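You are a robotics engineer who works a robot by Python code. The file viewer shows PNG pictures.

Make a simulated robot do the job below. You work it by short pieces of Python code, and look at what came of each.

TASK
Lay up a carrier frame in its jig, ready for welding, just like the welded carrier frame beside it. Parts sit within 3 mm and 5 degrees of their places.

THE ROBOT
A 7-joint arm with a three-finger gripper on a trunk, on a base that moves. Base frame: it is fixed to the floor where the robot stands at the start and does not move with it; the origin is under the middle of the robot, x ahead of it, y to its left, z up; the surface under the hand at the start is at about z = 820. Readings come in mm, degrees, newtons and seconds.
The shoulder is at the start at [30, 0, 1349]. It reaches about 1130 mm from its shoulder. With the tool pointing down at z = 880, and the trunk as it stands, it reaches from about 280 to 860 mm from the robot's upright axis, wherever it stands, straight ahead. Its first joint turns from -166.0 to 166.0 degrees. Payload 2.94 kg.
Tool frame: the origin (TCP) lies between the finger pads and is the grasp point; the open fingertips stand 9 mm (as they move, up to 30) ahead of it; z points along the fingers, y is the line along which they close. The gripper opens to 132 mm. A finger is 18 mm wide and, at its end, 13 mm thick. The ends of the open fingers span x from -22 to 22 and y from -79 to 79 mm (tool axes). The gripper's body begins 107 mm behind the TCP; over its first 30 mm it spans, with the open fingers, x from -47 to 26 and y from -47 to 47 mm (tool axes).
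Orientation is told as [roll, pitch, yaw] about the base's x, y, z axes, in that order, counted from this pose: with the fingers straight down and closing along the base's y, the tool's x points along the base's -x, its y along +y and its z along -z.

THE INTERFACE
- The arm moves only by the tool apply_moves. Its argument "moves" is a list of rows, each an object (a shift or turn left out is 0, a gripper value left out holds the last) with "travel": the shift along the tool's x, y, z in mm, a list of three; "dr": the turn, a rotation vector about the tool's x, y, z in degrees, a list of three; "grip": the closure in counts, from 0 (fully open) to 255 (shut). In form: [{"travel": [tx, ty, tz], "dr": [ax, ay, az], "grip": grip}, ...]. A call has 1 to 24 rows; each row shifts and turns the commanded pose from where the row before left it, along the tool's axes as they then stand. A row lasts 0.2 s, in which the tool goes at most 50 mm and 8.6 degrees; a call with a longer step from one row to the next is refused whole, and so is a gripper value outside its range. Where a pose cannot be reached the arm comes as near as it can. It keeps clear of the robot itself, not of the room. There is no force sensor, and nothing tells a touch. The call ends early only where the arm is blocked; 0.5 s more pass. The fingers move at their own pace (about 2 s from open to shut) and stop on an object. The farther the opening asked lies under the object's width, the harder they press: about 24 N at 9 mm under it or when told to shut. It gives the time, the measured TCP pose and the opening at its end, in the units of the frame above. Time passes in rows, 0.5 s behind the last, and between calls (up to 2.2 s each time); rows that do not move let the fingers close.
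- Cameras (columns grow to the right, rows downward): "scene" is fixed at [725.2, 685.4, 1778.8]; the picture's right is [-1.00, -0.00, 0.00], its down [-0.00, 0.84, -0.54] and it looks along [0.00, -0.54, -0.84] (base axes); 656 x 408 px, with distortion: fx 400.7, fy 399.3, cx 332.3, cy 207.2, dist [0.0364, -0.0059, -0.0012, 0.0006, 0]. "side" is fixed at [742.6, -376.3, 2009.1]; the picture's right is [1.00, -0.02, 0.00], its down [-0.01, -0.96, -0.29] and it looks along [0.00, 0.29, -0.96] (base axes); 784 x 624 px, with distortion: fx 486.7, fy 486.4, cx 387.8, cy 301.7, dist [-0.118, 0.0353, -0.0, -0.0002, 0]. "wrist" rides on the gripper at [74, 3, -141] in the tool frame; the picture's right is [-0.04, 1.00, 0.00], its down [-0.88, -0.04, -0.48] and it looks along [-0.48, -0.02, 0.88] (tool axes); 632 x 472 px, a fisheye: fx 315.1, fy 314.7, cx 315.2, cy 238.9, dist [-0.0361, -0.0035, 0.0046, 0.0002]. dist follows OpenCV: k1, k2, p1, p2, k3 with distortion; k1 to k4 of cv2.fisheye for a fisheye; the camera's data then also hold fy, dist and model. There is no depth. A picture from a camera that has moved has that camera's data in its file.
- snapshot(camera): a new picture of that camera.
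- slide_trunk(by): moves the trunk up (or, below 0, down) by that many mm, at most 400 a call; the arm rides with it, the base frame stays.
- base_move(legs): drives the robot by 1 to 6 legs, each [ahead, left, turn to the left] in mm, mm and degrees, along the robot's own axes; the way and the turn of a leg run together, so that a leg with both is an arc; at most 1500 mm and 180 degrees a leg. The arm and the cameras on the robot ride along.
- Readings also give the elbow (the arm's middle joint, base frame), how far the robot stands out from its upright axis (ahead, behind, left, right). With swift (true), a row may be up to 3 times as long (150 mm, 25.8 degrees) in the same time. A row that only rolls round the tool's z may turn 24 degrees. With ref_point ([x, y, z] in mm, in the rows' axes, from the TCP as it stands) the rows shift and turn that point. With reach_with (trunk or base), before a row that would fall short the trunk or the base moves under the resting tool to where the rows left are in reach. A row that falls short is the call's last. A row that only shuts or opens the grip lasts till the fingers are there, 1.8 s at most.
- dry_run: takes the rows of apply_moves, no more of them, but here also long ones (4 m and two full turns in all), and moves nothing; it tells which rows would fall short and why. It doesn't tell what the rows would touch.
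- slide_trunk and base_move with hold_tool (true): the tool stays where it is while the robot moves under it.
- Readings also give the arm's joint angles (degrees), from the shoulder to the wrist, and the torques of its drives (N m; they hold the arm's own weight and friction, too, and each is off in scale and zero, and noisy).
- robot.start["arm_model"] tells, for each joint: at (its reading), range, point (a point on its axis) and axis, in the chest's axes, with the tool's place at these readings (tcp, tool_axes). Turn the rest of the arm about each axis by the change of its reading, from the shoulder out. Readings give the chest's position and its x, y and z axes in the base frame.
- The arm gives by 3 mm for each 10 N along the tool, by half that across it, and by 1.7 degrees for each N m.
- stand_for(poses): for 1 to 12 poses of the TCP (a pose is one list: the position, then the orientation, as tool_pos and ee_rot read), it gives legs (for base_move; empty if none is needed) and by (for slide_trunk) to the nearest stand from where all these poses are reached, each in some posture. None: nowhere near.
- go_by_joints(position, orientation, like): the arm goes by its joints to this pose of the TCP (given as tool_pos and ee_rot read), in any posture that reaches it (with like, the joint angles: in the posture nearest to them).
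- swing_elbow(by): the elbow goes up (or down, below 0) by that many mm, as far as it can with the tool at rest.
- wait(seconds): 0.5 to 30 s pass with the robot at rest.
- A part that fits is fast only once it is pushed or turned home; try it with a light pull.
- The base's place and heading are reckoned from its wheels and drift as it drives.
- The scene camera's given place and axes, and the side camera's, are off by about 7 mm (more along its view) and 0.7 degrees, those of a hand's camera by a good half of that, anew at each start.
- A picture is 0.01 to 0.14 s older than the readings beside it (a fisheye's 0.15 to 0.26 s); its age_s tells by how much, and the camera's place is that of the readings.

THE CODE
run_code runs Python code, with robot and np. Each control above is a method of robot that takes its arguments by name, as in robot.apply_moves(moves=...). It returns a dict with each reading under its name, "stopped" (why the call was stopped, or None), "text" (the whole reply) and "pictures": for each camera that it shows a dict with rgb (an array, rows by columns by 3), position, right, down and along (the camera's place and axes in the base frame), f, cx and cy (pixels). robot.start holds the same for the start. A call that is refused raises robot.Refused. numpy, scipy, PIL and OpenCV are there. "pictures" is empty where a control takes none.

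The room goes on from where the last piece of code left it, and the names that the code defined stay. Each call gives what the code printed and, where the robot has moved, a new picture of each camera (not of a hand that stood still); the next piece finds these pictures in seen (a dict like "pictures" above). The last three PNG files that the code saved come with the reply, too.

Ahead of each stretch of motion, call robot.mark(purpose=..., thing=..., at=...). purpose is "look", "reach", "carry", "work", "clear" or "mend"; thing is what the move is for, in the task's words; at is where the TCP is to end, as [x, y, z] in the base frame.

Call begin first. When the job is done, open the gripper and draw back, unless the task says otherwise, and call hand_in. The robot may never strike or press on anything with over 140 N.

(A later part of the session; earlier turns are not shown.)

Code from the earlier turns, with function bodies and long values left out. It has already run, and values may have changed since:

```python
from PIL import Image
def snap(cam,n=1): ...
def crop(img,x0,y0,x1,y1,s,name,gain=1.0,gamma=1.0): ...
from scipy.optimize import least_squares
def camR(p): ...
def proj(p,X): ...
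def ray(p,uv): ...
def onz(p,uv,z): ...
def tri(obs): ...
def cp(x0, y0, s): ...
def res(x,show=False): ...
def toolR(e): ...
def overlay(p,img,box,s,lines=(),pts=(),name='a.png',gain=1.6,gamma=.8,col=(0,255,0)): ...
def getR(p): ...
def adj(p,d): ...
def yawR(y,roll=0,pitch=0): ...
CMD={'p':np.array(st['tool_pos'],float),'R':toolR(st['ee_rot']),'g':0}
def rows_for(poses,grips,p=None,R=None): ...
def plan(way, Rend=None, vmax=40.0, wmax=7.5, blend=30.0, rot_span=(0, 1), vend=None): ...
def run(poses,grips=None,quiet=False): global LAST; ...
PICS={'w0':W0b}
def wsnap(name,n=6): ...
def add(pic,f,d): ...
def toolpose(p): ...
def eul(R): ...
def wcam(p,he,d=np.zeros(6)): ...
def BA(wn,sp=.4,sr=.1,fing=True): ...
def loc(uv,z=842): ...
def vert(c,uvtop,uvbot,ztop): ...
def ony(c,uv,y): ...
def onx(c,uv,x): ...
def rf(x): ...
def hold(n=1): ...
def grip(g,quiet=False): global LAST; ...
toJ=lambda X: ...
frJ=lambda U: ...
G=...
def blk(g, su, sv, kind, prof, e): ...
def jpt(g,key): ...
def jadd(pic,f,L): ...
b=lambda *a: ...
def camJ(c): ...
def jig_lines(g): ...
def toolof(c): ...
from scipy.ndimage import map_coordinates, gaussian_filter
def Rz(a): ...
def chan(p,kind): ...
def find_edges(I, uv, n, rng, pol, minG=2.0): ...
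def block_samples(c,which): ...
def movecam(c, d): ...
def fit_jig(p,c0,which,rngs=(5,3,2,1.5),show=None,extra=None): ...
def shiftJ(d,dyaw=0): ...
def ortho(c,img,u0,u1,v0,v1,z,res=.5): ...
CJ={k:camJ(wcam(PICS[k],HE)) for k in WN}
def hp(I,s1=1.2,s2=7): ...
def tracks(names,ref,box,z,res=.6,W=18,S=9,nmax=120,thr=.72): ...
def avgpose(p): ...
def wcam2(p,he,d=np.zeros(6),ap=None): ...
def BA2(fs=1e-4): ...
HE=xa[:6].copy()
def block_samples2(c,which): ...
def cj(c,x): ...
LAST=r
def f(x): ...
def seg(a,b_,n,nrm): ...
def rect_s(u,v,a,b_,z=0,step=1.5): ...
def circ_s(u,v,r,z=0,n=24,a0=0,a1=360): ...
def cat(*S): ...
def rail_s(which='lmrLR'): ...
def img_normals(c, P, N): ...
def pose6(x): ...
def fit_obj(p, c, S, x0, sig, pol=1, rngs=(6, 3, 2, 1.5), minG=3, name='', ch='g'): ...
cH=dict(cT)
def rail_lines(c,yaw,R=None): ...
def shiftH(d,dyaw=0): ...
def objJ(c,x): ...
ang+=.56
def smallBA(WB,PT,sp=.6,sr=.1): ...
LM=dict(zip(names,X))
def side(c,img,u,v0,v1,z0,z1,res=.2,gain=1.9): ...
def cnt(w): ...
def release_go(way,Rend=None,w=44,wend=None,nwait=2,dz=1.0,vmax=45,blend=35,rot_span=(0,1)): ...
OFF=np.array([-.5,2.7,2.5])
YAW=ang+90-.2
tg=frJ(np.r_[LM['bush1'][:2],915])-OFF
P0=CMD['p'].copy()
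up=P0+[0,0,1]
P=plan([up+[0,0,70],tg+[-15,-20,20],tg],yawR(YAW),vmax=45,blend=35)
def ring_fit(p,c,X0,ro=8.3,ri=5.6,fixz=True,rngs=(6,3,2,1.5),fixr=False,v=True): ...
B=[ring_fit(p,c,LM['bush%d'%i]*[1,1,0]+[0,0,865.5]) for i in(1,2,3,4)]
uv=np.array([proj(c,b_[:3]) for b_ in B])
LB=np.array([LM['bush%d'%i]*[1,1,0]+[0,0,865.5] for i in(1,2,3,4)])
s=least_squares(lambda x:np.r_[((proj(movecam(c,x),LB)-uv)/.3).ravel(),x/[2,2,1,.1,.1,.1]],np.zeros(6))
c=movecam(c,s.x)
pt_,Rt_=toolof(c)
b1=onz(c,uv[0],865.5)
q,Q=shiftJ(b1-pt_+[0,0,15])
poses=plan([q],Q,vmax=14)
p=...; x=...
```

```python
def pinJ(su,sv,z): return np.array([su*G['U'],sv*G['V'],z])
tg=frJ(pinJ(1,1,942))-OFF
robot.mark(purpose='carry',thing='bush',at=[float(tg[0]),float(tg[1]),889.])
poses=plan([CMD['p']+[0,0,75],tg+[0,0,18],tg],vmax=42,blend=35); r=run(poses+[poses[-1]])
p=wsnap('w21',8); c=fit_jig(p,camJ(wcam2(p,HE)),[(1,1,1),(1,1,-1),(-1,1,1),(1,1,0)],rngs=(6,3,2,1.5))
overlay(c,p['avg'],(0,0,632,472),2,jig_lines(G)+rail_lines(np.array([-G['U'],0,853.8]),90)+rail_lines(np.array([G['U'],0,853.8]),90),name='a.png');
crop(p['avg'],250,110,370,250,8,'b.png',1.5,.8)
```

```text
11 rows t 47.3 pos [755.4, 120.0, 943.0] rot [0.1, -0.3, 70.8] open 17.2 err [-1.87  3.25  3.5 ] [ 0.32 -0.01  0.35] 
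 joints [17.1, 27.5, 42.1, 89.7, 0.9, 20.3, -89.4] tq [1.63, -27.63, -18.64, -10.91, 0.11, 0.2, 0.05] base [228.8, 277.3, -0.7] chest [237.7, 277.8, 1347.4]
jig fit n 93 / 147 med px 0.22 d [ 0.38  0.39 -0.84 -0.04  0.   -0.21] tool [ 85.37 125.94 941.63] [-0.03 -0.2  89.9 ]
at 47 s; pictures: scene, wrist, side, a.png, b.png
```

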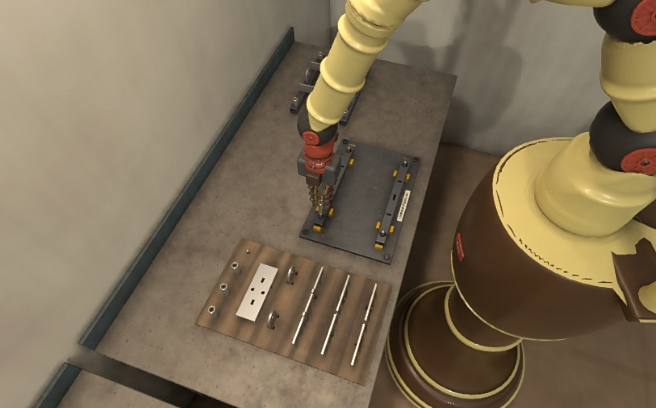

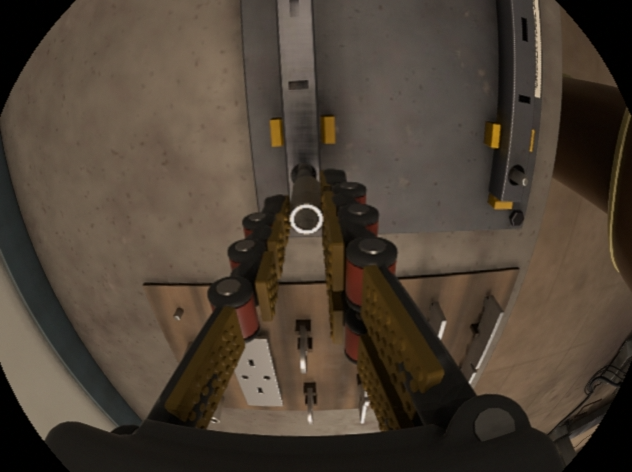

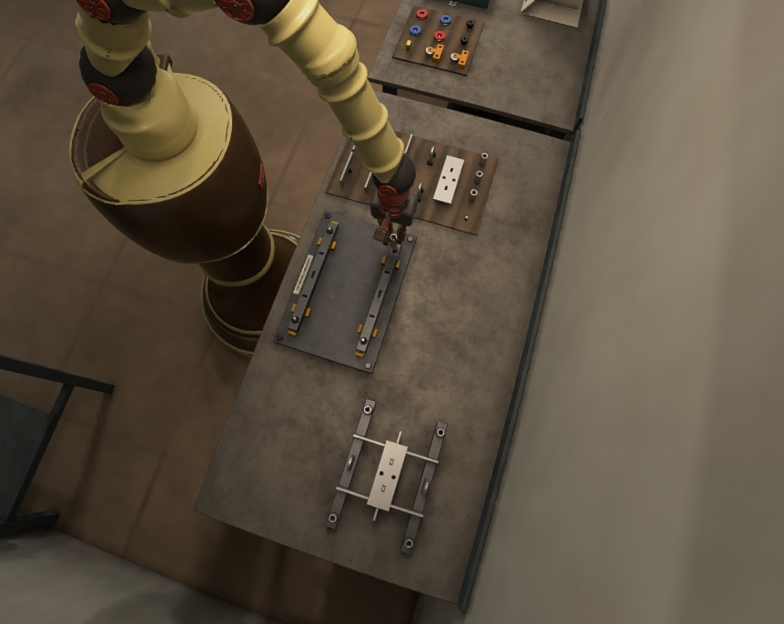

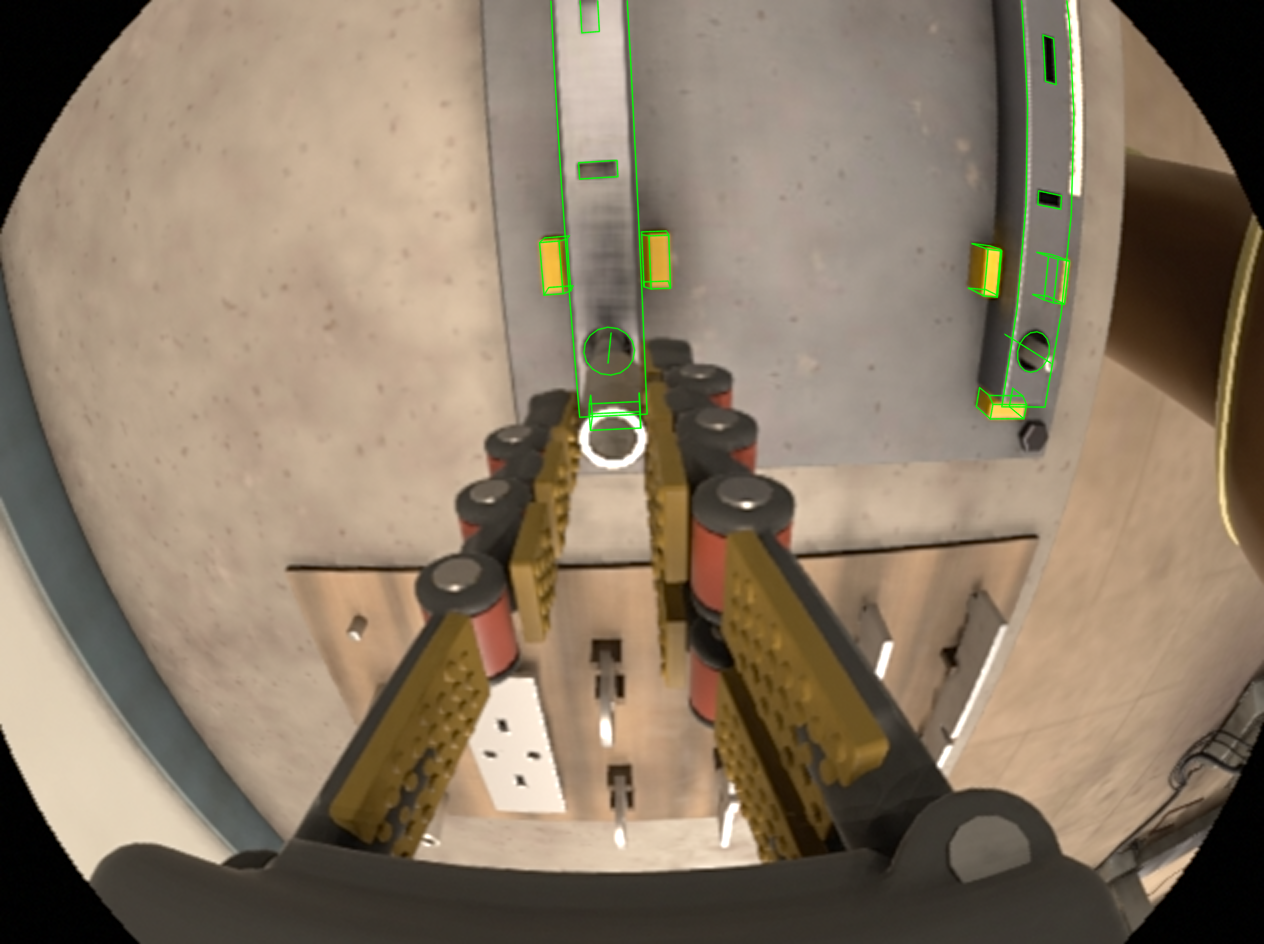

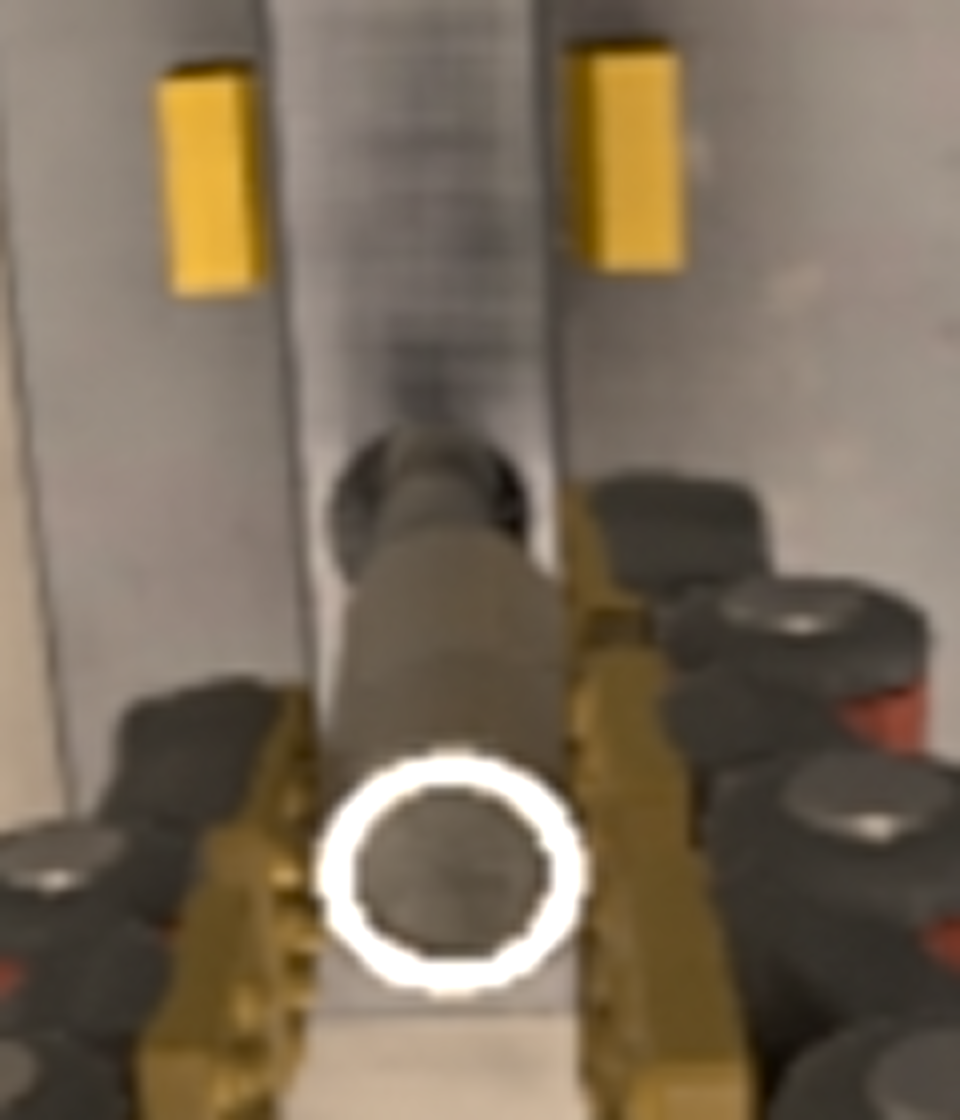

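```python
def bush_lines(top,bot,r=8.2):
    t=np.linspace(0,2*np.pi,25); C=np.c_[np.cos(t),np.sin(t),0*t]*r
    return [C+top,C+bot,[top+[r,0,0],bot+[r,0,0]],[top-[r,0,0],bot-[r,0,0]]]
def bush_top(p,z=-16.9): return ring_fit(p,cH,[0,0,z],8.3,6.0)[:3]
p=PICS['w21']; top=bush_top(p); bot=top+[0,0,-44]
A=overlay(cH,p['avg'],(275,155,340,245),9,bush_lines(top,bot),name=None,gain=2.2)
B=overlay(cH,PICS['w20']['avg'],(275,155,340,245),9,bush_lines(top,bot),name=None,gain=2.0)
Image.fromarray(np.hstack([A,B])).save('a.png')
```

```text
ring [ -0.67  -0.02 -16.9    8.23   6.26] 72 med 0.15
at 47 s; pictures: a.png
```

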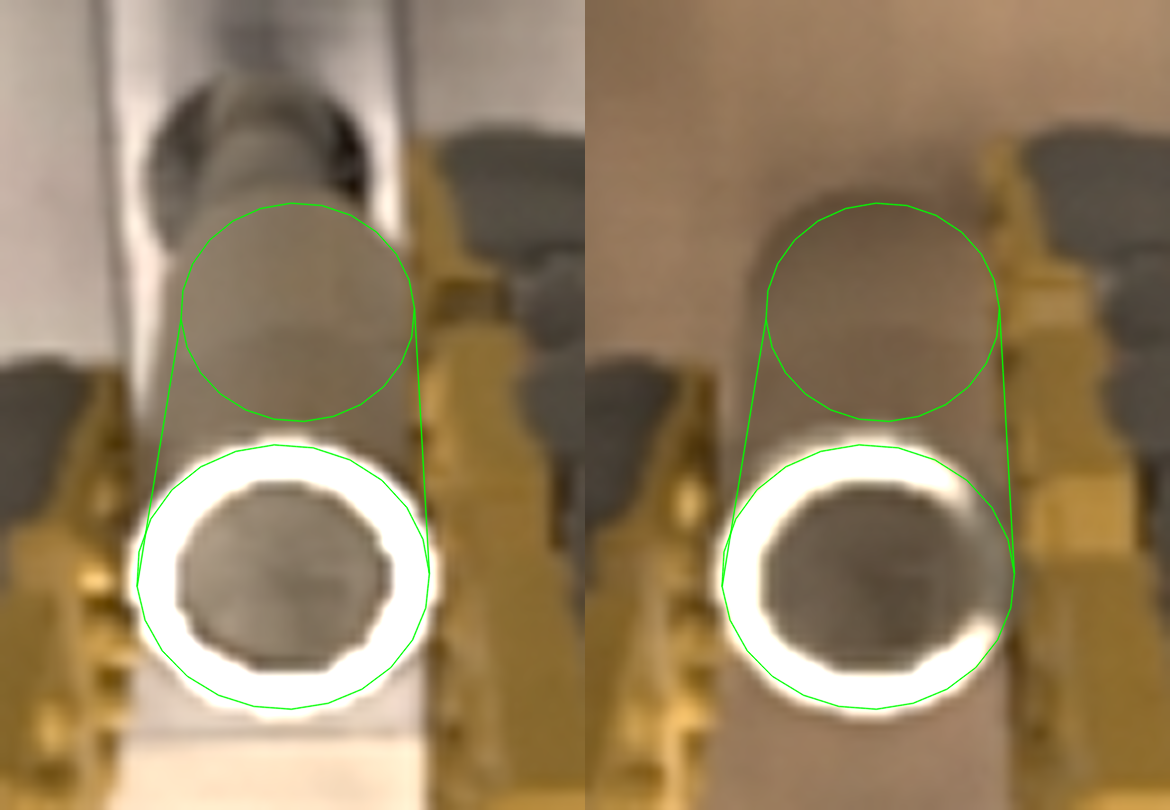

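```python
BOT=np.array([-.25,-.4,-61.,0,0,0]); e,o=objJ(c,BOT); print(e,o)
q,Q=shiftJ(pinJ(1,1,869.5)-e,0)
poses=plan([q],Q,vmax=6); r=run(poses+[poses[-1]])
p=wsnap('w22',8); c=fit_jig(p,camJ(wcam2(p,HE)),[(1,1,1),(1,1,-1),(-1,1,1),(-1,1,0)],rngs=(6,3,2,1.5)); e,o=objJ(c,BOT); print(e,o)
overlay(c,p['avg'],(250,110,370,250),8,jig_lines(G)+rail_lines(np.array([G['U'],0,853.8]),90),name='a.png');
```

```text
[ 85.15 125.75 880.63] [ 0.2  -0.03 -0.1 ]
4 rows t 48.2 pos [758.6, 118.8, 930.4] rot [0.1, -0.3, 70.8] open 17.2 err [-0.78  3.59  2.03] [ 0.32 -0.01  0.35] 
 joints [17.2, 29.3, 42.2, 88.3, 1.0, 19.8, -89.7] tq [2.27, -29.18, -18.57, -10.38, 0.09, 0.09, 0.01] base [228.8, 277.3, -0.7] chest [238.1, 277.6, 1347.4]
jig fit n 117 / 144 med px 0.18 d [ 0.9   0.67  0.58 -0.01 -0.09 -0.08] tool [ 89.69 126.   930.73] [-0.06 -0.25 90.  ]
[ 89.5  125.87 869.73] [ 0.25 -0.06 -0.  ]
at 48 s; pictures: scene, wrist, side, a.png
```

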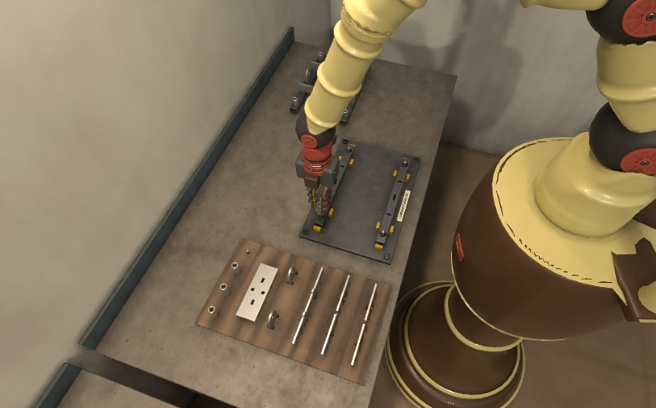

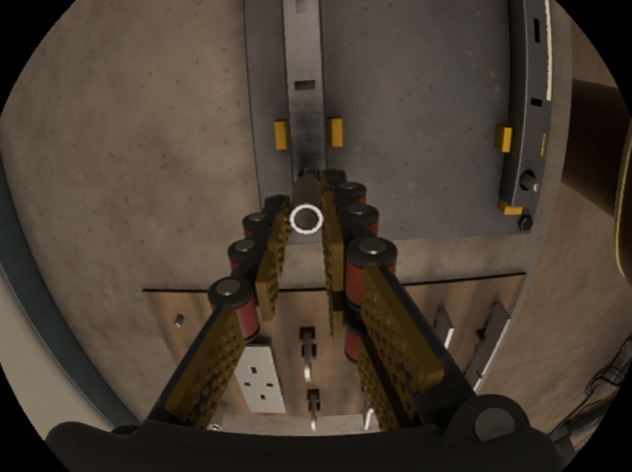

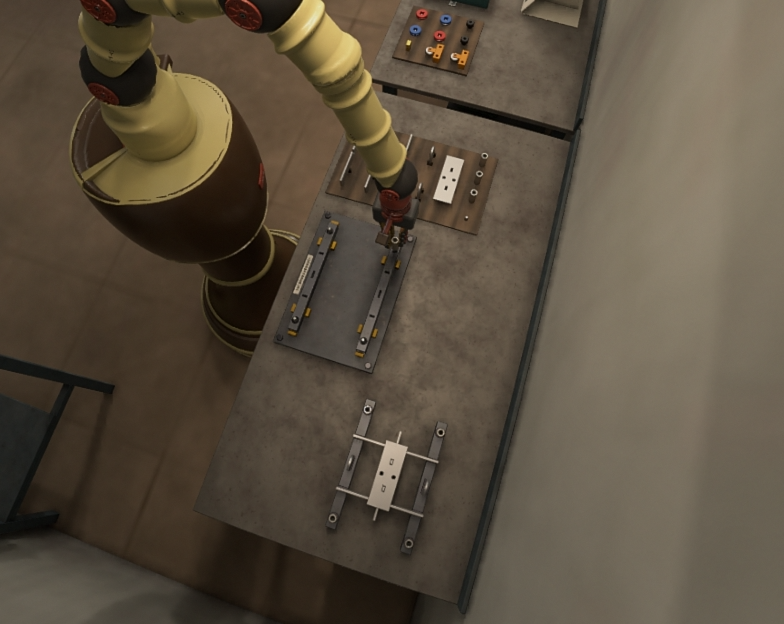

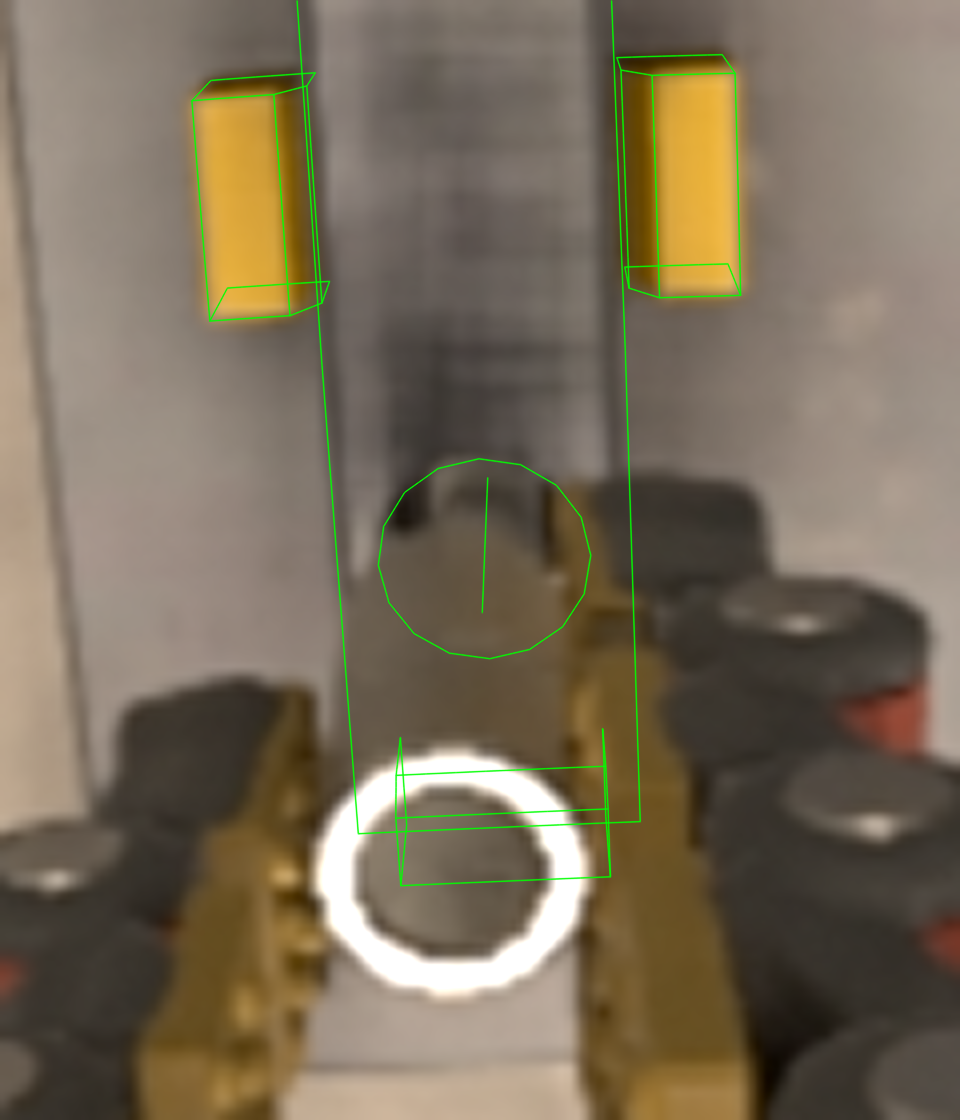

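```python
d=pinJ(1,1,856.5)-e; q,Q=shiftJ(d*[.9,.9,1],0)
a=np.r_[q[:2],CMD['p'][2]-1]
poses=[(a,Q),(a+[0,0,-2],Q),(a+[0,0,-5.5],Q),(a+[0,0,-9.5],Q),(q,Q),(q,Q)]; r=run(poses)
p=wsnap('w23',8); c=fit_jig(p,camJ(wcam2(p,HE)),[(1,1,1),(1,1,-1),(-1,1,1),(-1,1,0)],rngs=(6,3,2,1.5)); e,o=objJ(c,BOT); print(e,o); bush_top(p)
overlay(c,p['avg'],(250,110,370,250),8,rail_lines(np.array([G['U'],0,853.8]),90),name='a.png');
```

```text
6 rows t 49.5 pos [756.7, 117.5, 916.7] rot [0.2, -0.3, 70.6] open 17.2 err [-0.85  2.47  1.55] [0.35 0.09 0.15] 
 joints [17.4, 31.0, 42.5, 87.2, 1.4, 19.3, -90.3] tq [3.07, -29.29, -19.64, -12.09, -0.07, -0.56, 0.01] base [228.8, 277.3, -0.7] chest [237.5, 278.2, 1347.4]
jig fit n 122 / 155 med px 0.16 d [0.27 1.64 1.   0.01 0.   0.08] tool [ 88.71 125.   917.44] [ 0.18 -0.31 90.04]
[ 88.27 124.93 856.44] [0.31 0.18 0.04]
ring [ -0.56  -0.15 -16.9    8.29   6.29] 72 med 0.13
at 50 s; pictures: scene, wrist, side, a.png
```

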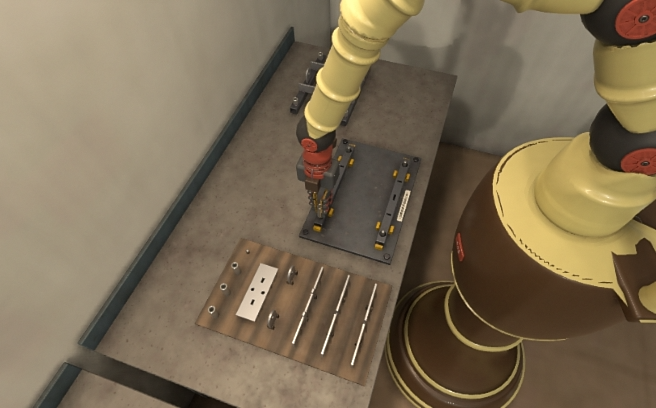

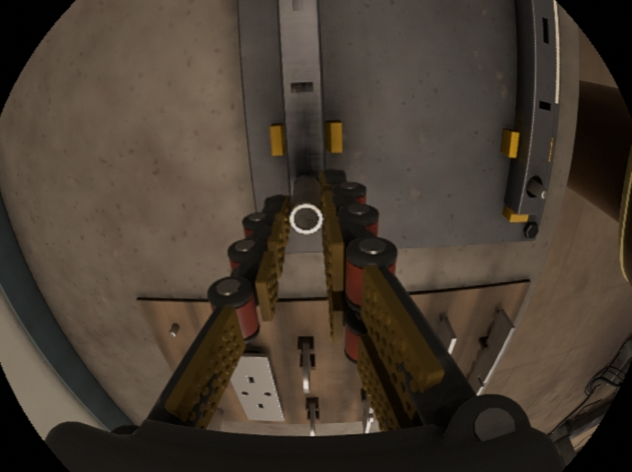

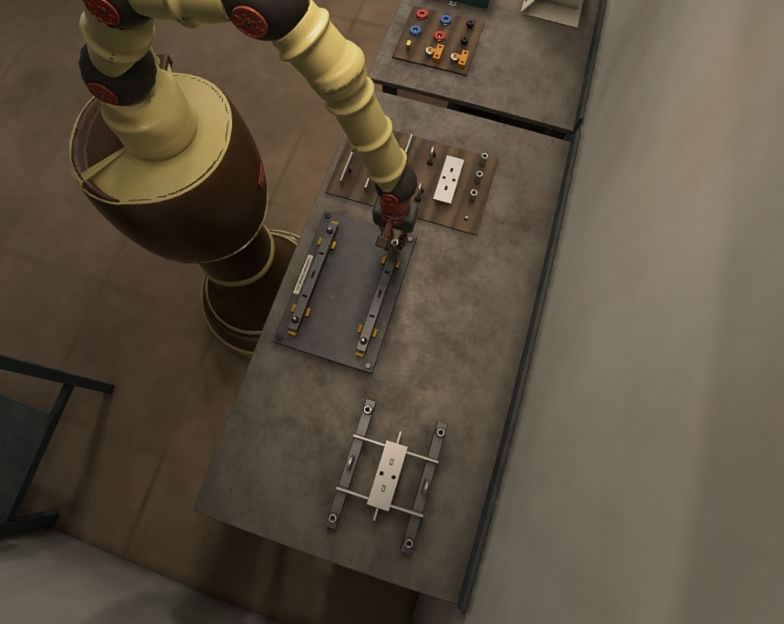

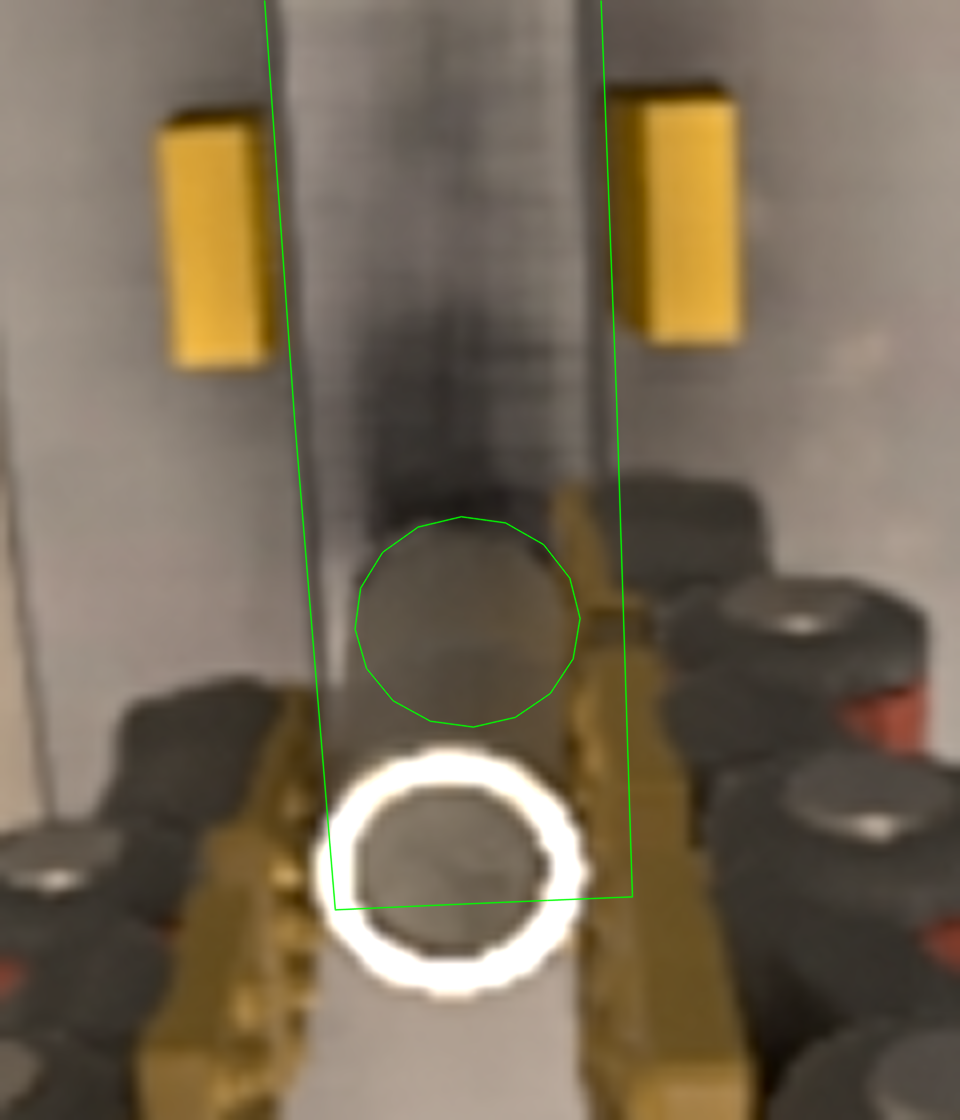

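```python
def down(dz,d=(0,0),step=3.5,quiet=False):
    q,Q=shiftJ([d[0],d[1],-dz]); n=max(1,int(np.ceil(abs(dz)/step))); p0=CMD['p'].copy()
    return run([(p0+(q-p0)*[min(1,2*(i+1)/n),min(1,2*(i+1)/n),(i+1)/n],Q) for i in range(n)],quiet=quiet)
def fz(r,r0):
    h=np.hypot(*(np.array(r['tool_pos'][:2])-r['chest position'][:2]))/1000-.025
    return (r['joint torques'][1]-r0['joint torques'][1])/h
r0=LAST; r=down(8,(-.5,0)); print('fz',fz(r,r0))
if fz(r,r0)<6:
    r=down(18.5,step=5); print('fz',fz(r,r0))
p=wsnap('w24',8); c=fit_jig(p,camJ(wcam2(p,HE)),[(1,1,1),(1,1,-1),(-1,1,1),(-1,1,0)],rngs=(6,3,2,1.5)); e,o=objJ(c,BOT); print(e,o); bush_top(p)
overlay(c,p['avg'],(250,110,370,250),8,rail_lines(np.array([G['U'],0,853.8]),90),name='a.png');
```

```text
3 rows t 50.5 pos [756.4, 117.9, 909.3] rot [0.0, -0.4, 70.7] open 17.2 err [-0.68  2.71  2.15] [ 0.38 -0.13  0.25] 
 joints [17.4, 31.8, 42.9, 86.8, 1.4, 18.3, -90.2] tq [2.76, -29.76, -18.44, -10.35, -0.18, -0.18, 0.05] base [228.8, 277.3, -0.7] chest [237.9, 278.1, 1347.4]
fz -0.9078891635201836
4 rows t 51.5 pos [757.5, 117.8, 890.1] rot [-0.1, -0.4, 70.8] open 17.2 err [0.42 2.61 1.45] [ 0.34 -0.23  0.35] 
 joints [17.4, 33.7, 43.4, 85.6, 1.7, 17.0, -90.7] tq [4.27, -28.63, -16.88, -8.64, -0.4, 0.24, 0.04] base [228.8, 277.3, -0.7] chest [239.3, 278.7, 1347.6]
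fz 1.2751039109497737
jig fit n 126 / 174 med px 0.17 d [ 0.21  0.99  2.39  0.01 -0.1  -0.07] tool [ 87.91 124.76 892.56] [-0.18 -0.41 90.07]
[ 87.85 124.79 831.56] [ 0.41 -0.18  0.07]
ring [ -0.48  -0.16 -16.9    8.28   6.28] 72 med 0.12
at 52 s; pictures: scene, wrist, side, a.png
```

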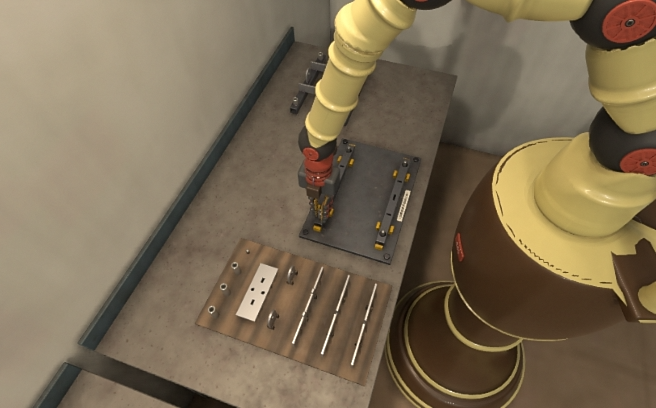

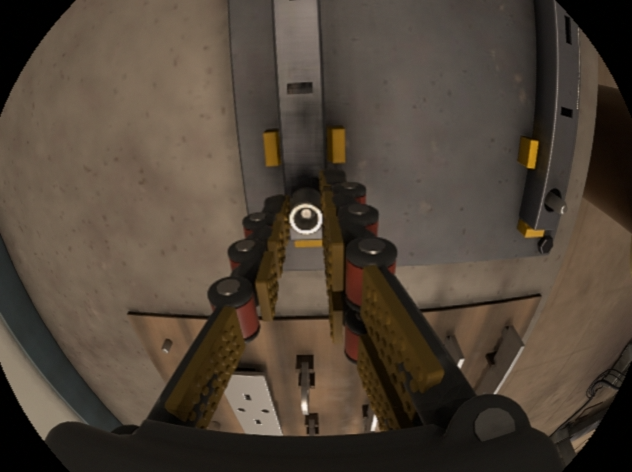

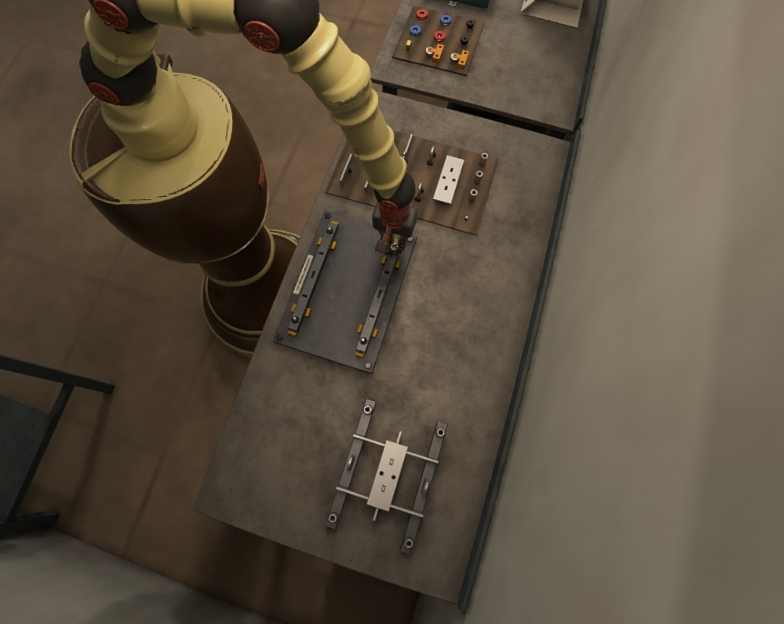

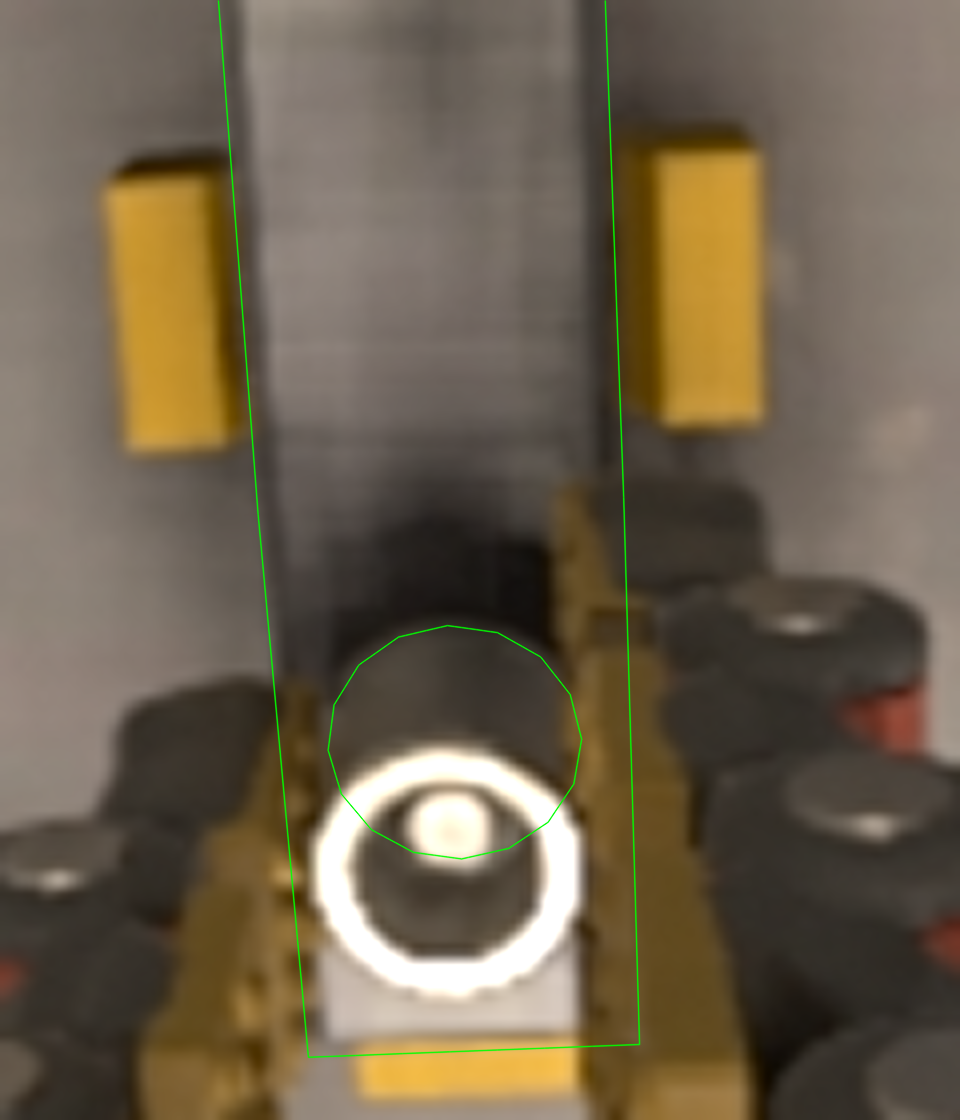

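```python
r1=LAST; r=down(2.5,(0,.3)); print('fz',fz(r,r1),fz(r,r0))
p=wsnap('w25',8); c=fit_jig(p,camJ(wcam2(p,HE)),[(1,1,1),(1,1,-1),(-1,1,1),(-1,1,0)],rngs=(6,3,2,1.5)); e,o=objJ(c,BOT); print(e,o); bush_top(p)
```

```text
1 rows t 51.9 pos [757.9, 118.7, 889.1] rot [0.0, -0.4, 70.8] open 16.7 err [0.72 3.22 2.95] [ 0.38 -0.13  0.35] 
 joints [17.4, 34.0, 43.4, 85.3, 1.7, 17.1, -90.6] tq [3.83, -26.83, -16.87, -9.65, -0.21, -0.01, -0.05] base [228.8, 277.3, -0.7] chest [238.1, 278.0, 1348.5]
fz 3.47046726017855 4.742971922244019
jig fit n 132 / 180 med px 0.15 d [ 0.6  -0.02  1.14  0.01 -0.06  0.02] tool [ 88.08 124.89 890.02] [-0.09 -0.35 90.15]
[ 87.93 124.87 829.02] [ 0.35 -0.09  0.14]
ring [ -0.5   -0.02 -16.9    8.27   6.3 ] 72 med 0.11
at 52 s; pictures: scene, wrist, side
```

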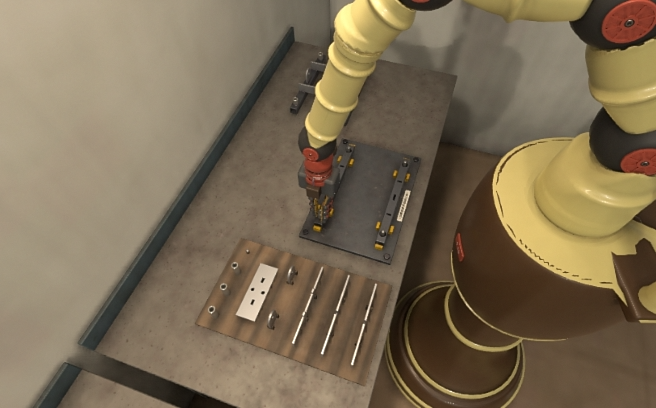

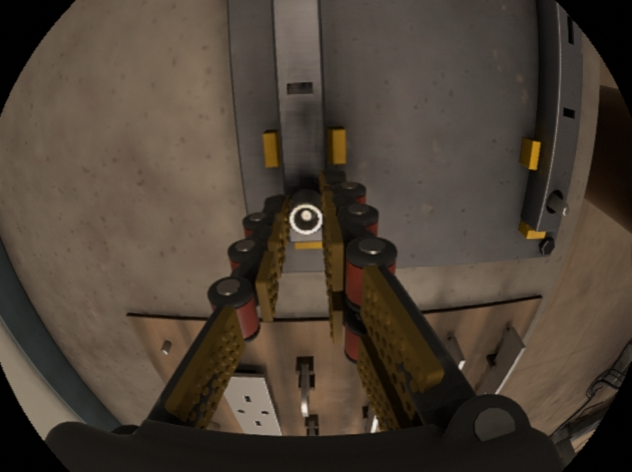

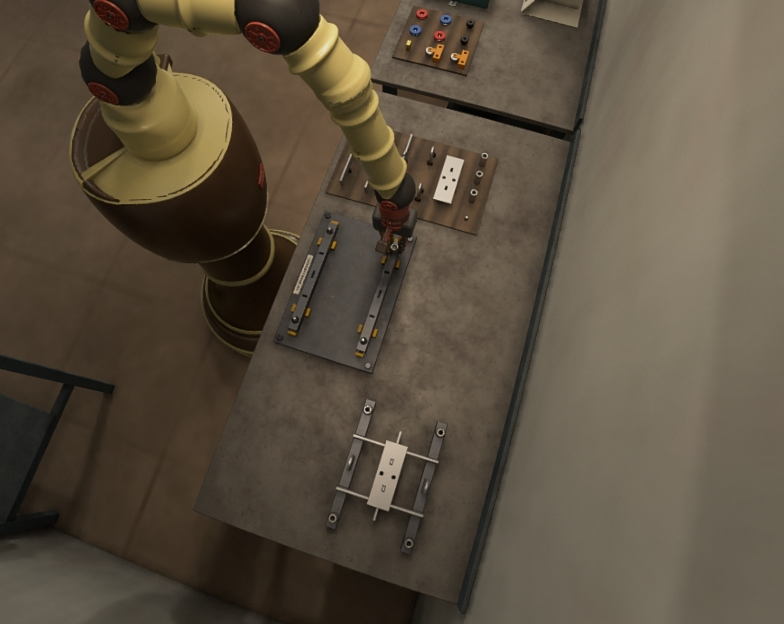

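```python
OFFJ=frJ(toolof(c)[0])-CMD['p']; print('OFFJ',OFFJ)
def fl(v): return [float(a) for a in v]
def release(thing,w=34,dz=30,nwait=2,back=.7):
    up=CMD['p']+[0,0,back]; robot.mark(purpose='clear',thing=thing,at=fl(up+[0,0,dz]))
    P0=CMD['p'].copy(); CMD['p']=up; P=plan([up+[0,0,dz]],vmax=20); CMD['p']=P0
    return run([(up,CMD['R'])]*nwait+P,cnt(w))
def bush_hover(i,n):
    X=LM['bush%d'%i]; tg=frJ([X[0],X[1],905])-OFFB
    robot.mark(purpose='reach',thing='bush',at=fl(frJ([X[0],X[1],882])))
    poses=plan([np.r_[CMD['p'][:2],935],tg+[-8,-8,30],tg],yawR(YAW),vmax=45,blend=30); r=run(poses+[poses[-1]],cnt(36))
    p=wsnap(n); c=camJ(wcam2(p,HE))
    I=list(range(i,5)); uv=[proj(c,ring_fit(p,c,LM['bush%d'%k]*[1,1,0]+[0,0,865.5],v=False)[:3]) for k in I]; LB=[LM['bush%d'%k]*[1,1,0]+[0,0,865.5] for k in I]
    s=least_squares(lambda x:np.r_[((proj(movecam(c,x),np.array(LB))-uv)/.3).ravel(),(x-[0,0,-.8,0,0,0])/[2,2,.8,.1,.1,.1]],np.zeros(6))
    c=movecam(c,s.x); pt_,Rt_=toolof(c); d=onz(c,uv[0],865.5)-pt_; print('adj',s.x,'res',np.abs(s.fun[:-6]).max()*.3,'bush from tcp',d)
    return d
OFFB=np.array([-1.2,2.9,.6])
release('bush'); p=wsnap('w26'); crop(p['avg'],230,120,390,280,5,'a.png',1.5,.8)
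d=bush_hover(2,'w27')
```

```text
OFFJ [-0.03  3.73  3.88]
4 rows t 53.8 pos [755.8, 118.1, 917.1] rot [0.0, -0.4, 70.7] open 33.8 err [-1.38  2.62  0.25] [ 0.38 -0.13  0.25] 
 joints [17.3, 30.7, 42.8, 87.5, 1.4, 18.8, -90.1] tq [1.6, -28.42, -18.48, -10.39, -0.03, 0.21, 0.03] base [228.8, 277.3, -0.7] chest [237.3, 277.7, 1347.4]
10 rows t 57.0 pos [969.4, 272.8, 909.2] rot [-0.1, -0.2, 70.7] open 36.9 err [-2.1   3.45  4.8 ] [ 0.16 -0.16  0.25] 
 joints [-0.2, 53.0, 28.2, 59.6, 0.3, 38.6, -71.5] tq [2.16, -37.57, -21.99, -14.03, 0.09, 0.05, -0.02] base [228.8, 277.3, -0.7] chest [240.0, 279.7, 1349.3]
adj [-0.07 -0.18 -0.87 -0.01  0.   -0.08] res 0.2256353650749361 bush from tcp [  2.05   0.01 -43.18]
at 57 s; pictures: scene, wrist, side, a.png
```

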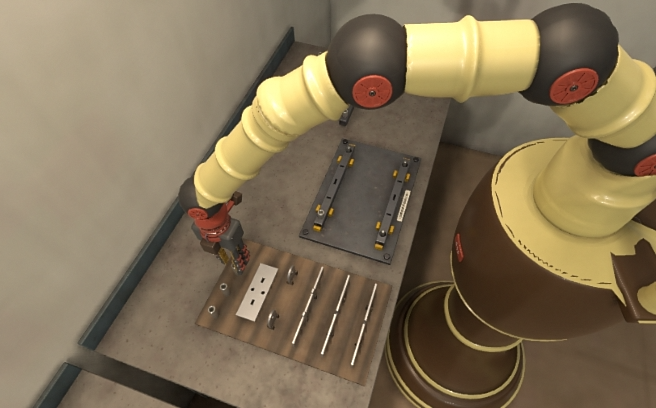

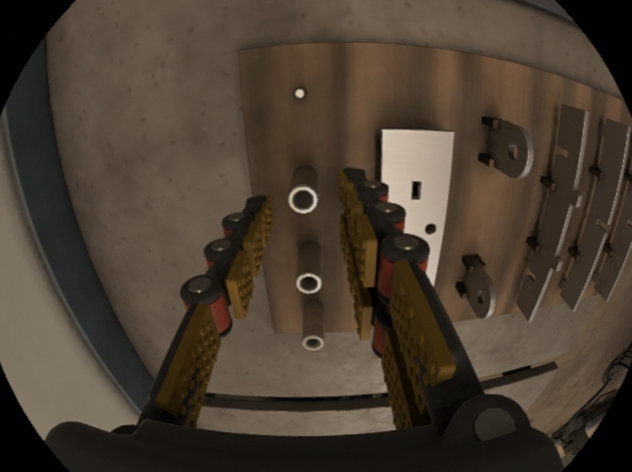

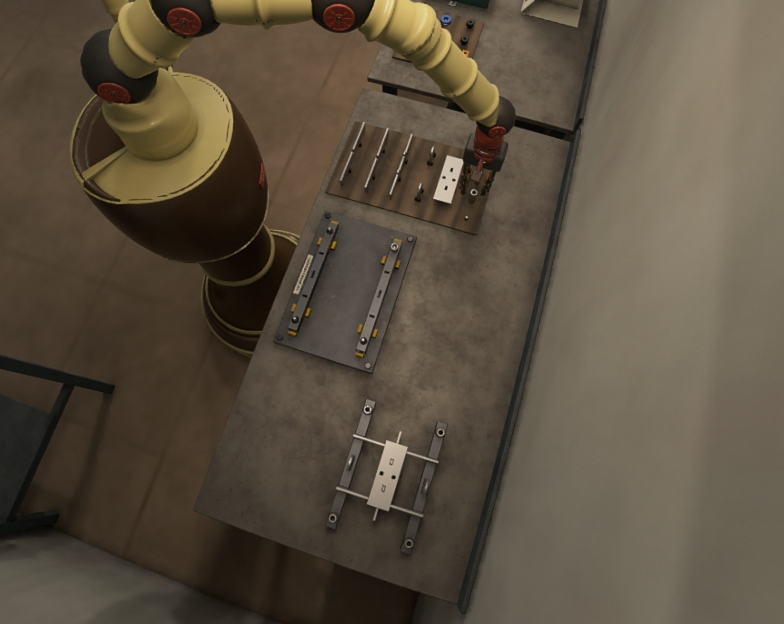

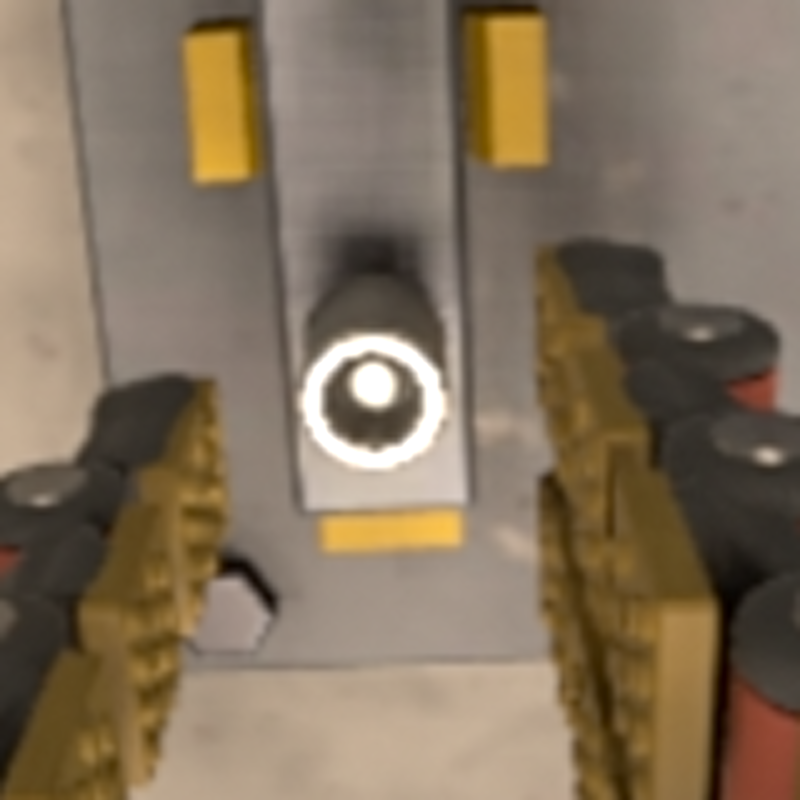

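```python
def bush_pick(d,n):
    q,Q=shiftJ(d*[.85,1,1]+[0,0,16]); poses=plan([q],Q,vmax=12); r=run(poses+[poses[-1]],quiet=True)
    p=wsnap(n); x=ring_fit(p,cH,[0,0,-16.5],8.3,6.0)
    if np.hypot(*x[:2])>2.5: print('OFF CENTRE'); return False
    r=grip(cnt(6)); return 15<r['opening']<19
def bush_carry(su,sv,n,zh=935.5):
    tg=frJ(pinJ(su,sv,zh))-OFFJ*[1,1,.6]
    robot.mark(purpose='carry',thing='bush',at=fl(frJ(pinJ(su,sv,890))))
    poses=plan([np.r_[CMD['p'][:2],962],np.r_[tg[:2],962],tg],vmax=45,blend=35); 
    r=run(poses+[poses[-1]]); return bush_look(su,sv,n)
def bush_look(su,sv,n):
    p=wsnap(n,8); W=[(su,sv,1),(su,sv,-1),(-su,sv,su),(-su,sv,0)]+([(su,1,1),(su,1,-1),(-su,1,su)] if sv<0 else [])
    c=fit_jig(p,camJ(wcam2(p,HE)),W,rngs=(6,3,2,1.5)); top=bush_top(p); e,o=objJ(c,BOT); print('bottom',e,'off',e-pinJ(su,sv,828.8),o)
    A=overlay(c,p['avg'],(0,0,632,472),1.5,jig_lines(G)+rail_lines(np.array([-G['U'],0,853.8]),90)+rail_lines(np.array([G['U'],0,853.8]),90),name='a.png')
    overlay(cH,p['avg'],(275,155,340,245),9,bush_lines(top,BOT[:3],8.6),name='b.png',gain=2.2)
    return e
if bush_pick(d,'w28'): e=bush_carry(1,-1,'w29')
```

```text
ring [ -0.73   2.98 -16.5    8.43   6.41] 72 med 0.13
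OFF CENTRE
at 58 s; pictures: scene, wrist, side
```

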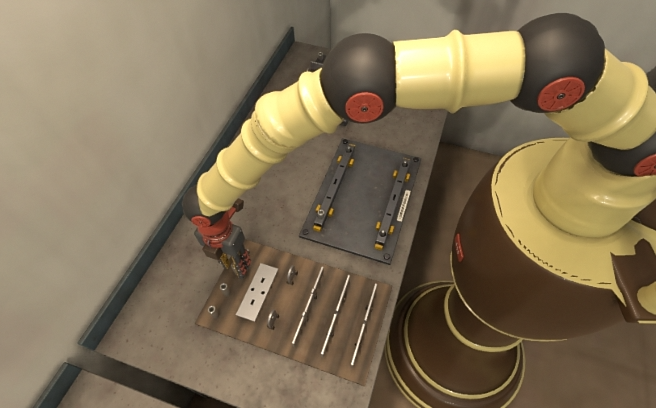

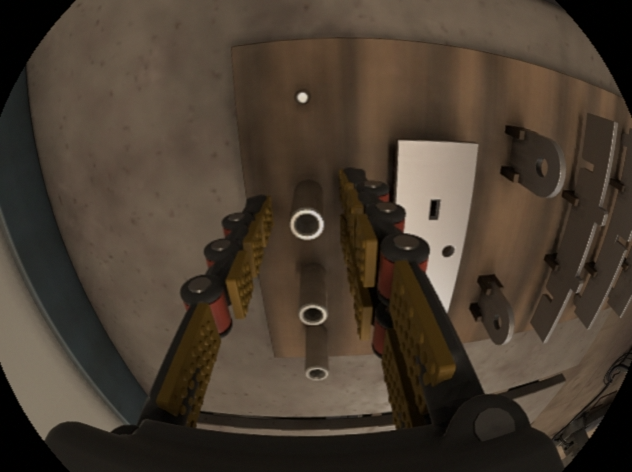

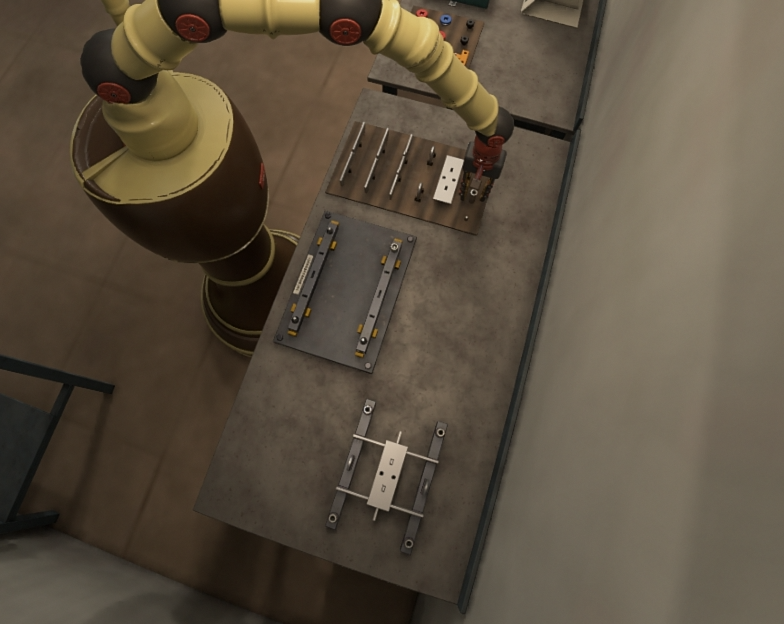

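```python
print(LAST['tool_pos'],LAST['ee_rot'],CMD['p'],LAST['chest position'],LAST['joint angles'])
ZT,ZB=816.0,821.7
REG_B=[((-150,440,180,258),ZT),((272,440,200,620),ZT),((-150,400,482,600),ZT),((-128,266,262,478),ZB),((130,440,-100,200),ZT)]
def locate(n,refs,regs,c0=None,S=9,v=True):
    p=PICS[n]; CJ[n]=camJ(wcam2(p,HE)) if c0 is None else c0; c0=CJ[n]
    for it in range(2):
        X=[];uv=[]
        for ref in refs:
            for box,z in regs:
                bx=(box[0]-16,box[1]+16,box[2]-16,box[3]+16)
                for P,o in tracks([ref,n],ref,bx,z,S=S if it==0 else 4,thr=.8 if z!=ZB else .88): X.append(P); uv.append(o[n])
        X=np.array(X); uv=np.array(uv)
        s=least_squares(lambda x:np.r_[((proj(movecam(c0,x),X)-uv)/.15).ravel(),x/[2,2,2,.2,.2,.2]],np.zeros(6),loss='cauchy'); CJ[n]=movecam(c0,s.x)
    sd=np.sqrt(np.diag(np.linalg.inv(s.jac.T@s.jac))); pt,Rt=toolof(CJ[n])
    if v: print(n,'locate n',len(X),'med %.2f'%(np.median(np.abs(s.fun[:-6]))*.15),'d',s.x,'sd',sd[:3],'tool',pt,eul(Rt))
    return CJ[n]
for n in ['w18','w19','w27','w28']:
    c=locate(n,['w12','w13'],REG_B); i=1 if n<'w2' else 2
    b_=ring_fit(PICS[n],c,LM['bush%d'%i]*[1,1,0]+[0,0,865.5]); print('   bush from tcp',b_[:3]-toolof(c)[0],' cmd in J',toJ(PICS[n]['cmd'][0]))
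```

```text
[972.7, 272.5, 881.2] [-0.1, -0.2, 70.7] [973.15 268.78 877.22] [240.1, 279.7, 1349.3] [-0.1, 56.7, 27.8, 57.1, 0.3, 37.7, -71.6]
w18 locate n 239 med 0.15 d [-0.98 -0.28 -0.58  0.06 -0.13 -0.03] sd [0.04 0.03 0.03] tool [237.55 279.74 913.42] [-0.22 -0.36 90.04]
ring [238.95 280.29 865.5    8.29   6.21] 72 med 0.12
   bush from tcp [  1.41   0.55 -47.92]  cmd in J [240.04 277.37 912.5 ]
w19 locate n 201 med 0.15 d [-0.98 -0.05 -1.49  0.05 -0.03 -0.07] sd [0.04 0.03 0.04] tool [238.87 280.05 882.09] [-0.11 -0.3  90.02]
ring [239.03 280.48 865.5    8.26   6.28] 72 med 0.13
   bush from tcp [  0.16   0.42 -16.59]  cmd in J [241.31 277.72 879.93]
w27 locate n 167 med 0.16 d [ 0.26 -0.07 -0.37  0.11 -0.08 -0.02] sd [0.05 0.04 0.04] tool [236.9  340.06 909.19] [-0.27 -0.29 90.01]
ring [239.05 340.36 865.5    8.28   6.22] 72 med 0.11
   bush from tcp [  2.14   0.3  -43.69]  cmd in J [240.58 337.58 904.4 ]
w28 locate n 131 med 0.10 d [-0.96 -1.6  -0.92  0.08 -0.01 -0.  ] sd [0.05 0.04 0.04] tool [239.84 339.03 879.12] [-0.2  -0.21 90.01]
ring [239.01 340.66 865.5    8.27   6.29] 72 med 0.13
   bush from tcp [ -0.83   1.63 -13.62]  cmd in J [242.32 337.59 877.22]
at 58 s; pictures: none, as the robot has not moved
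```

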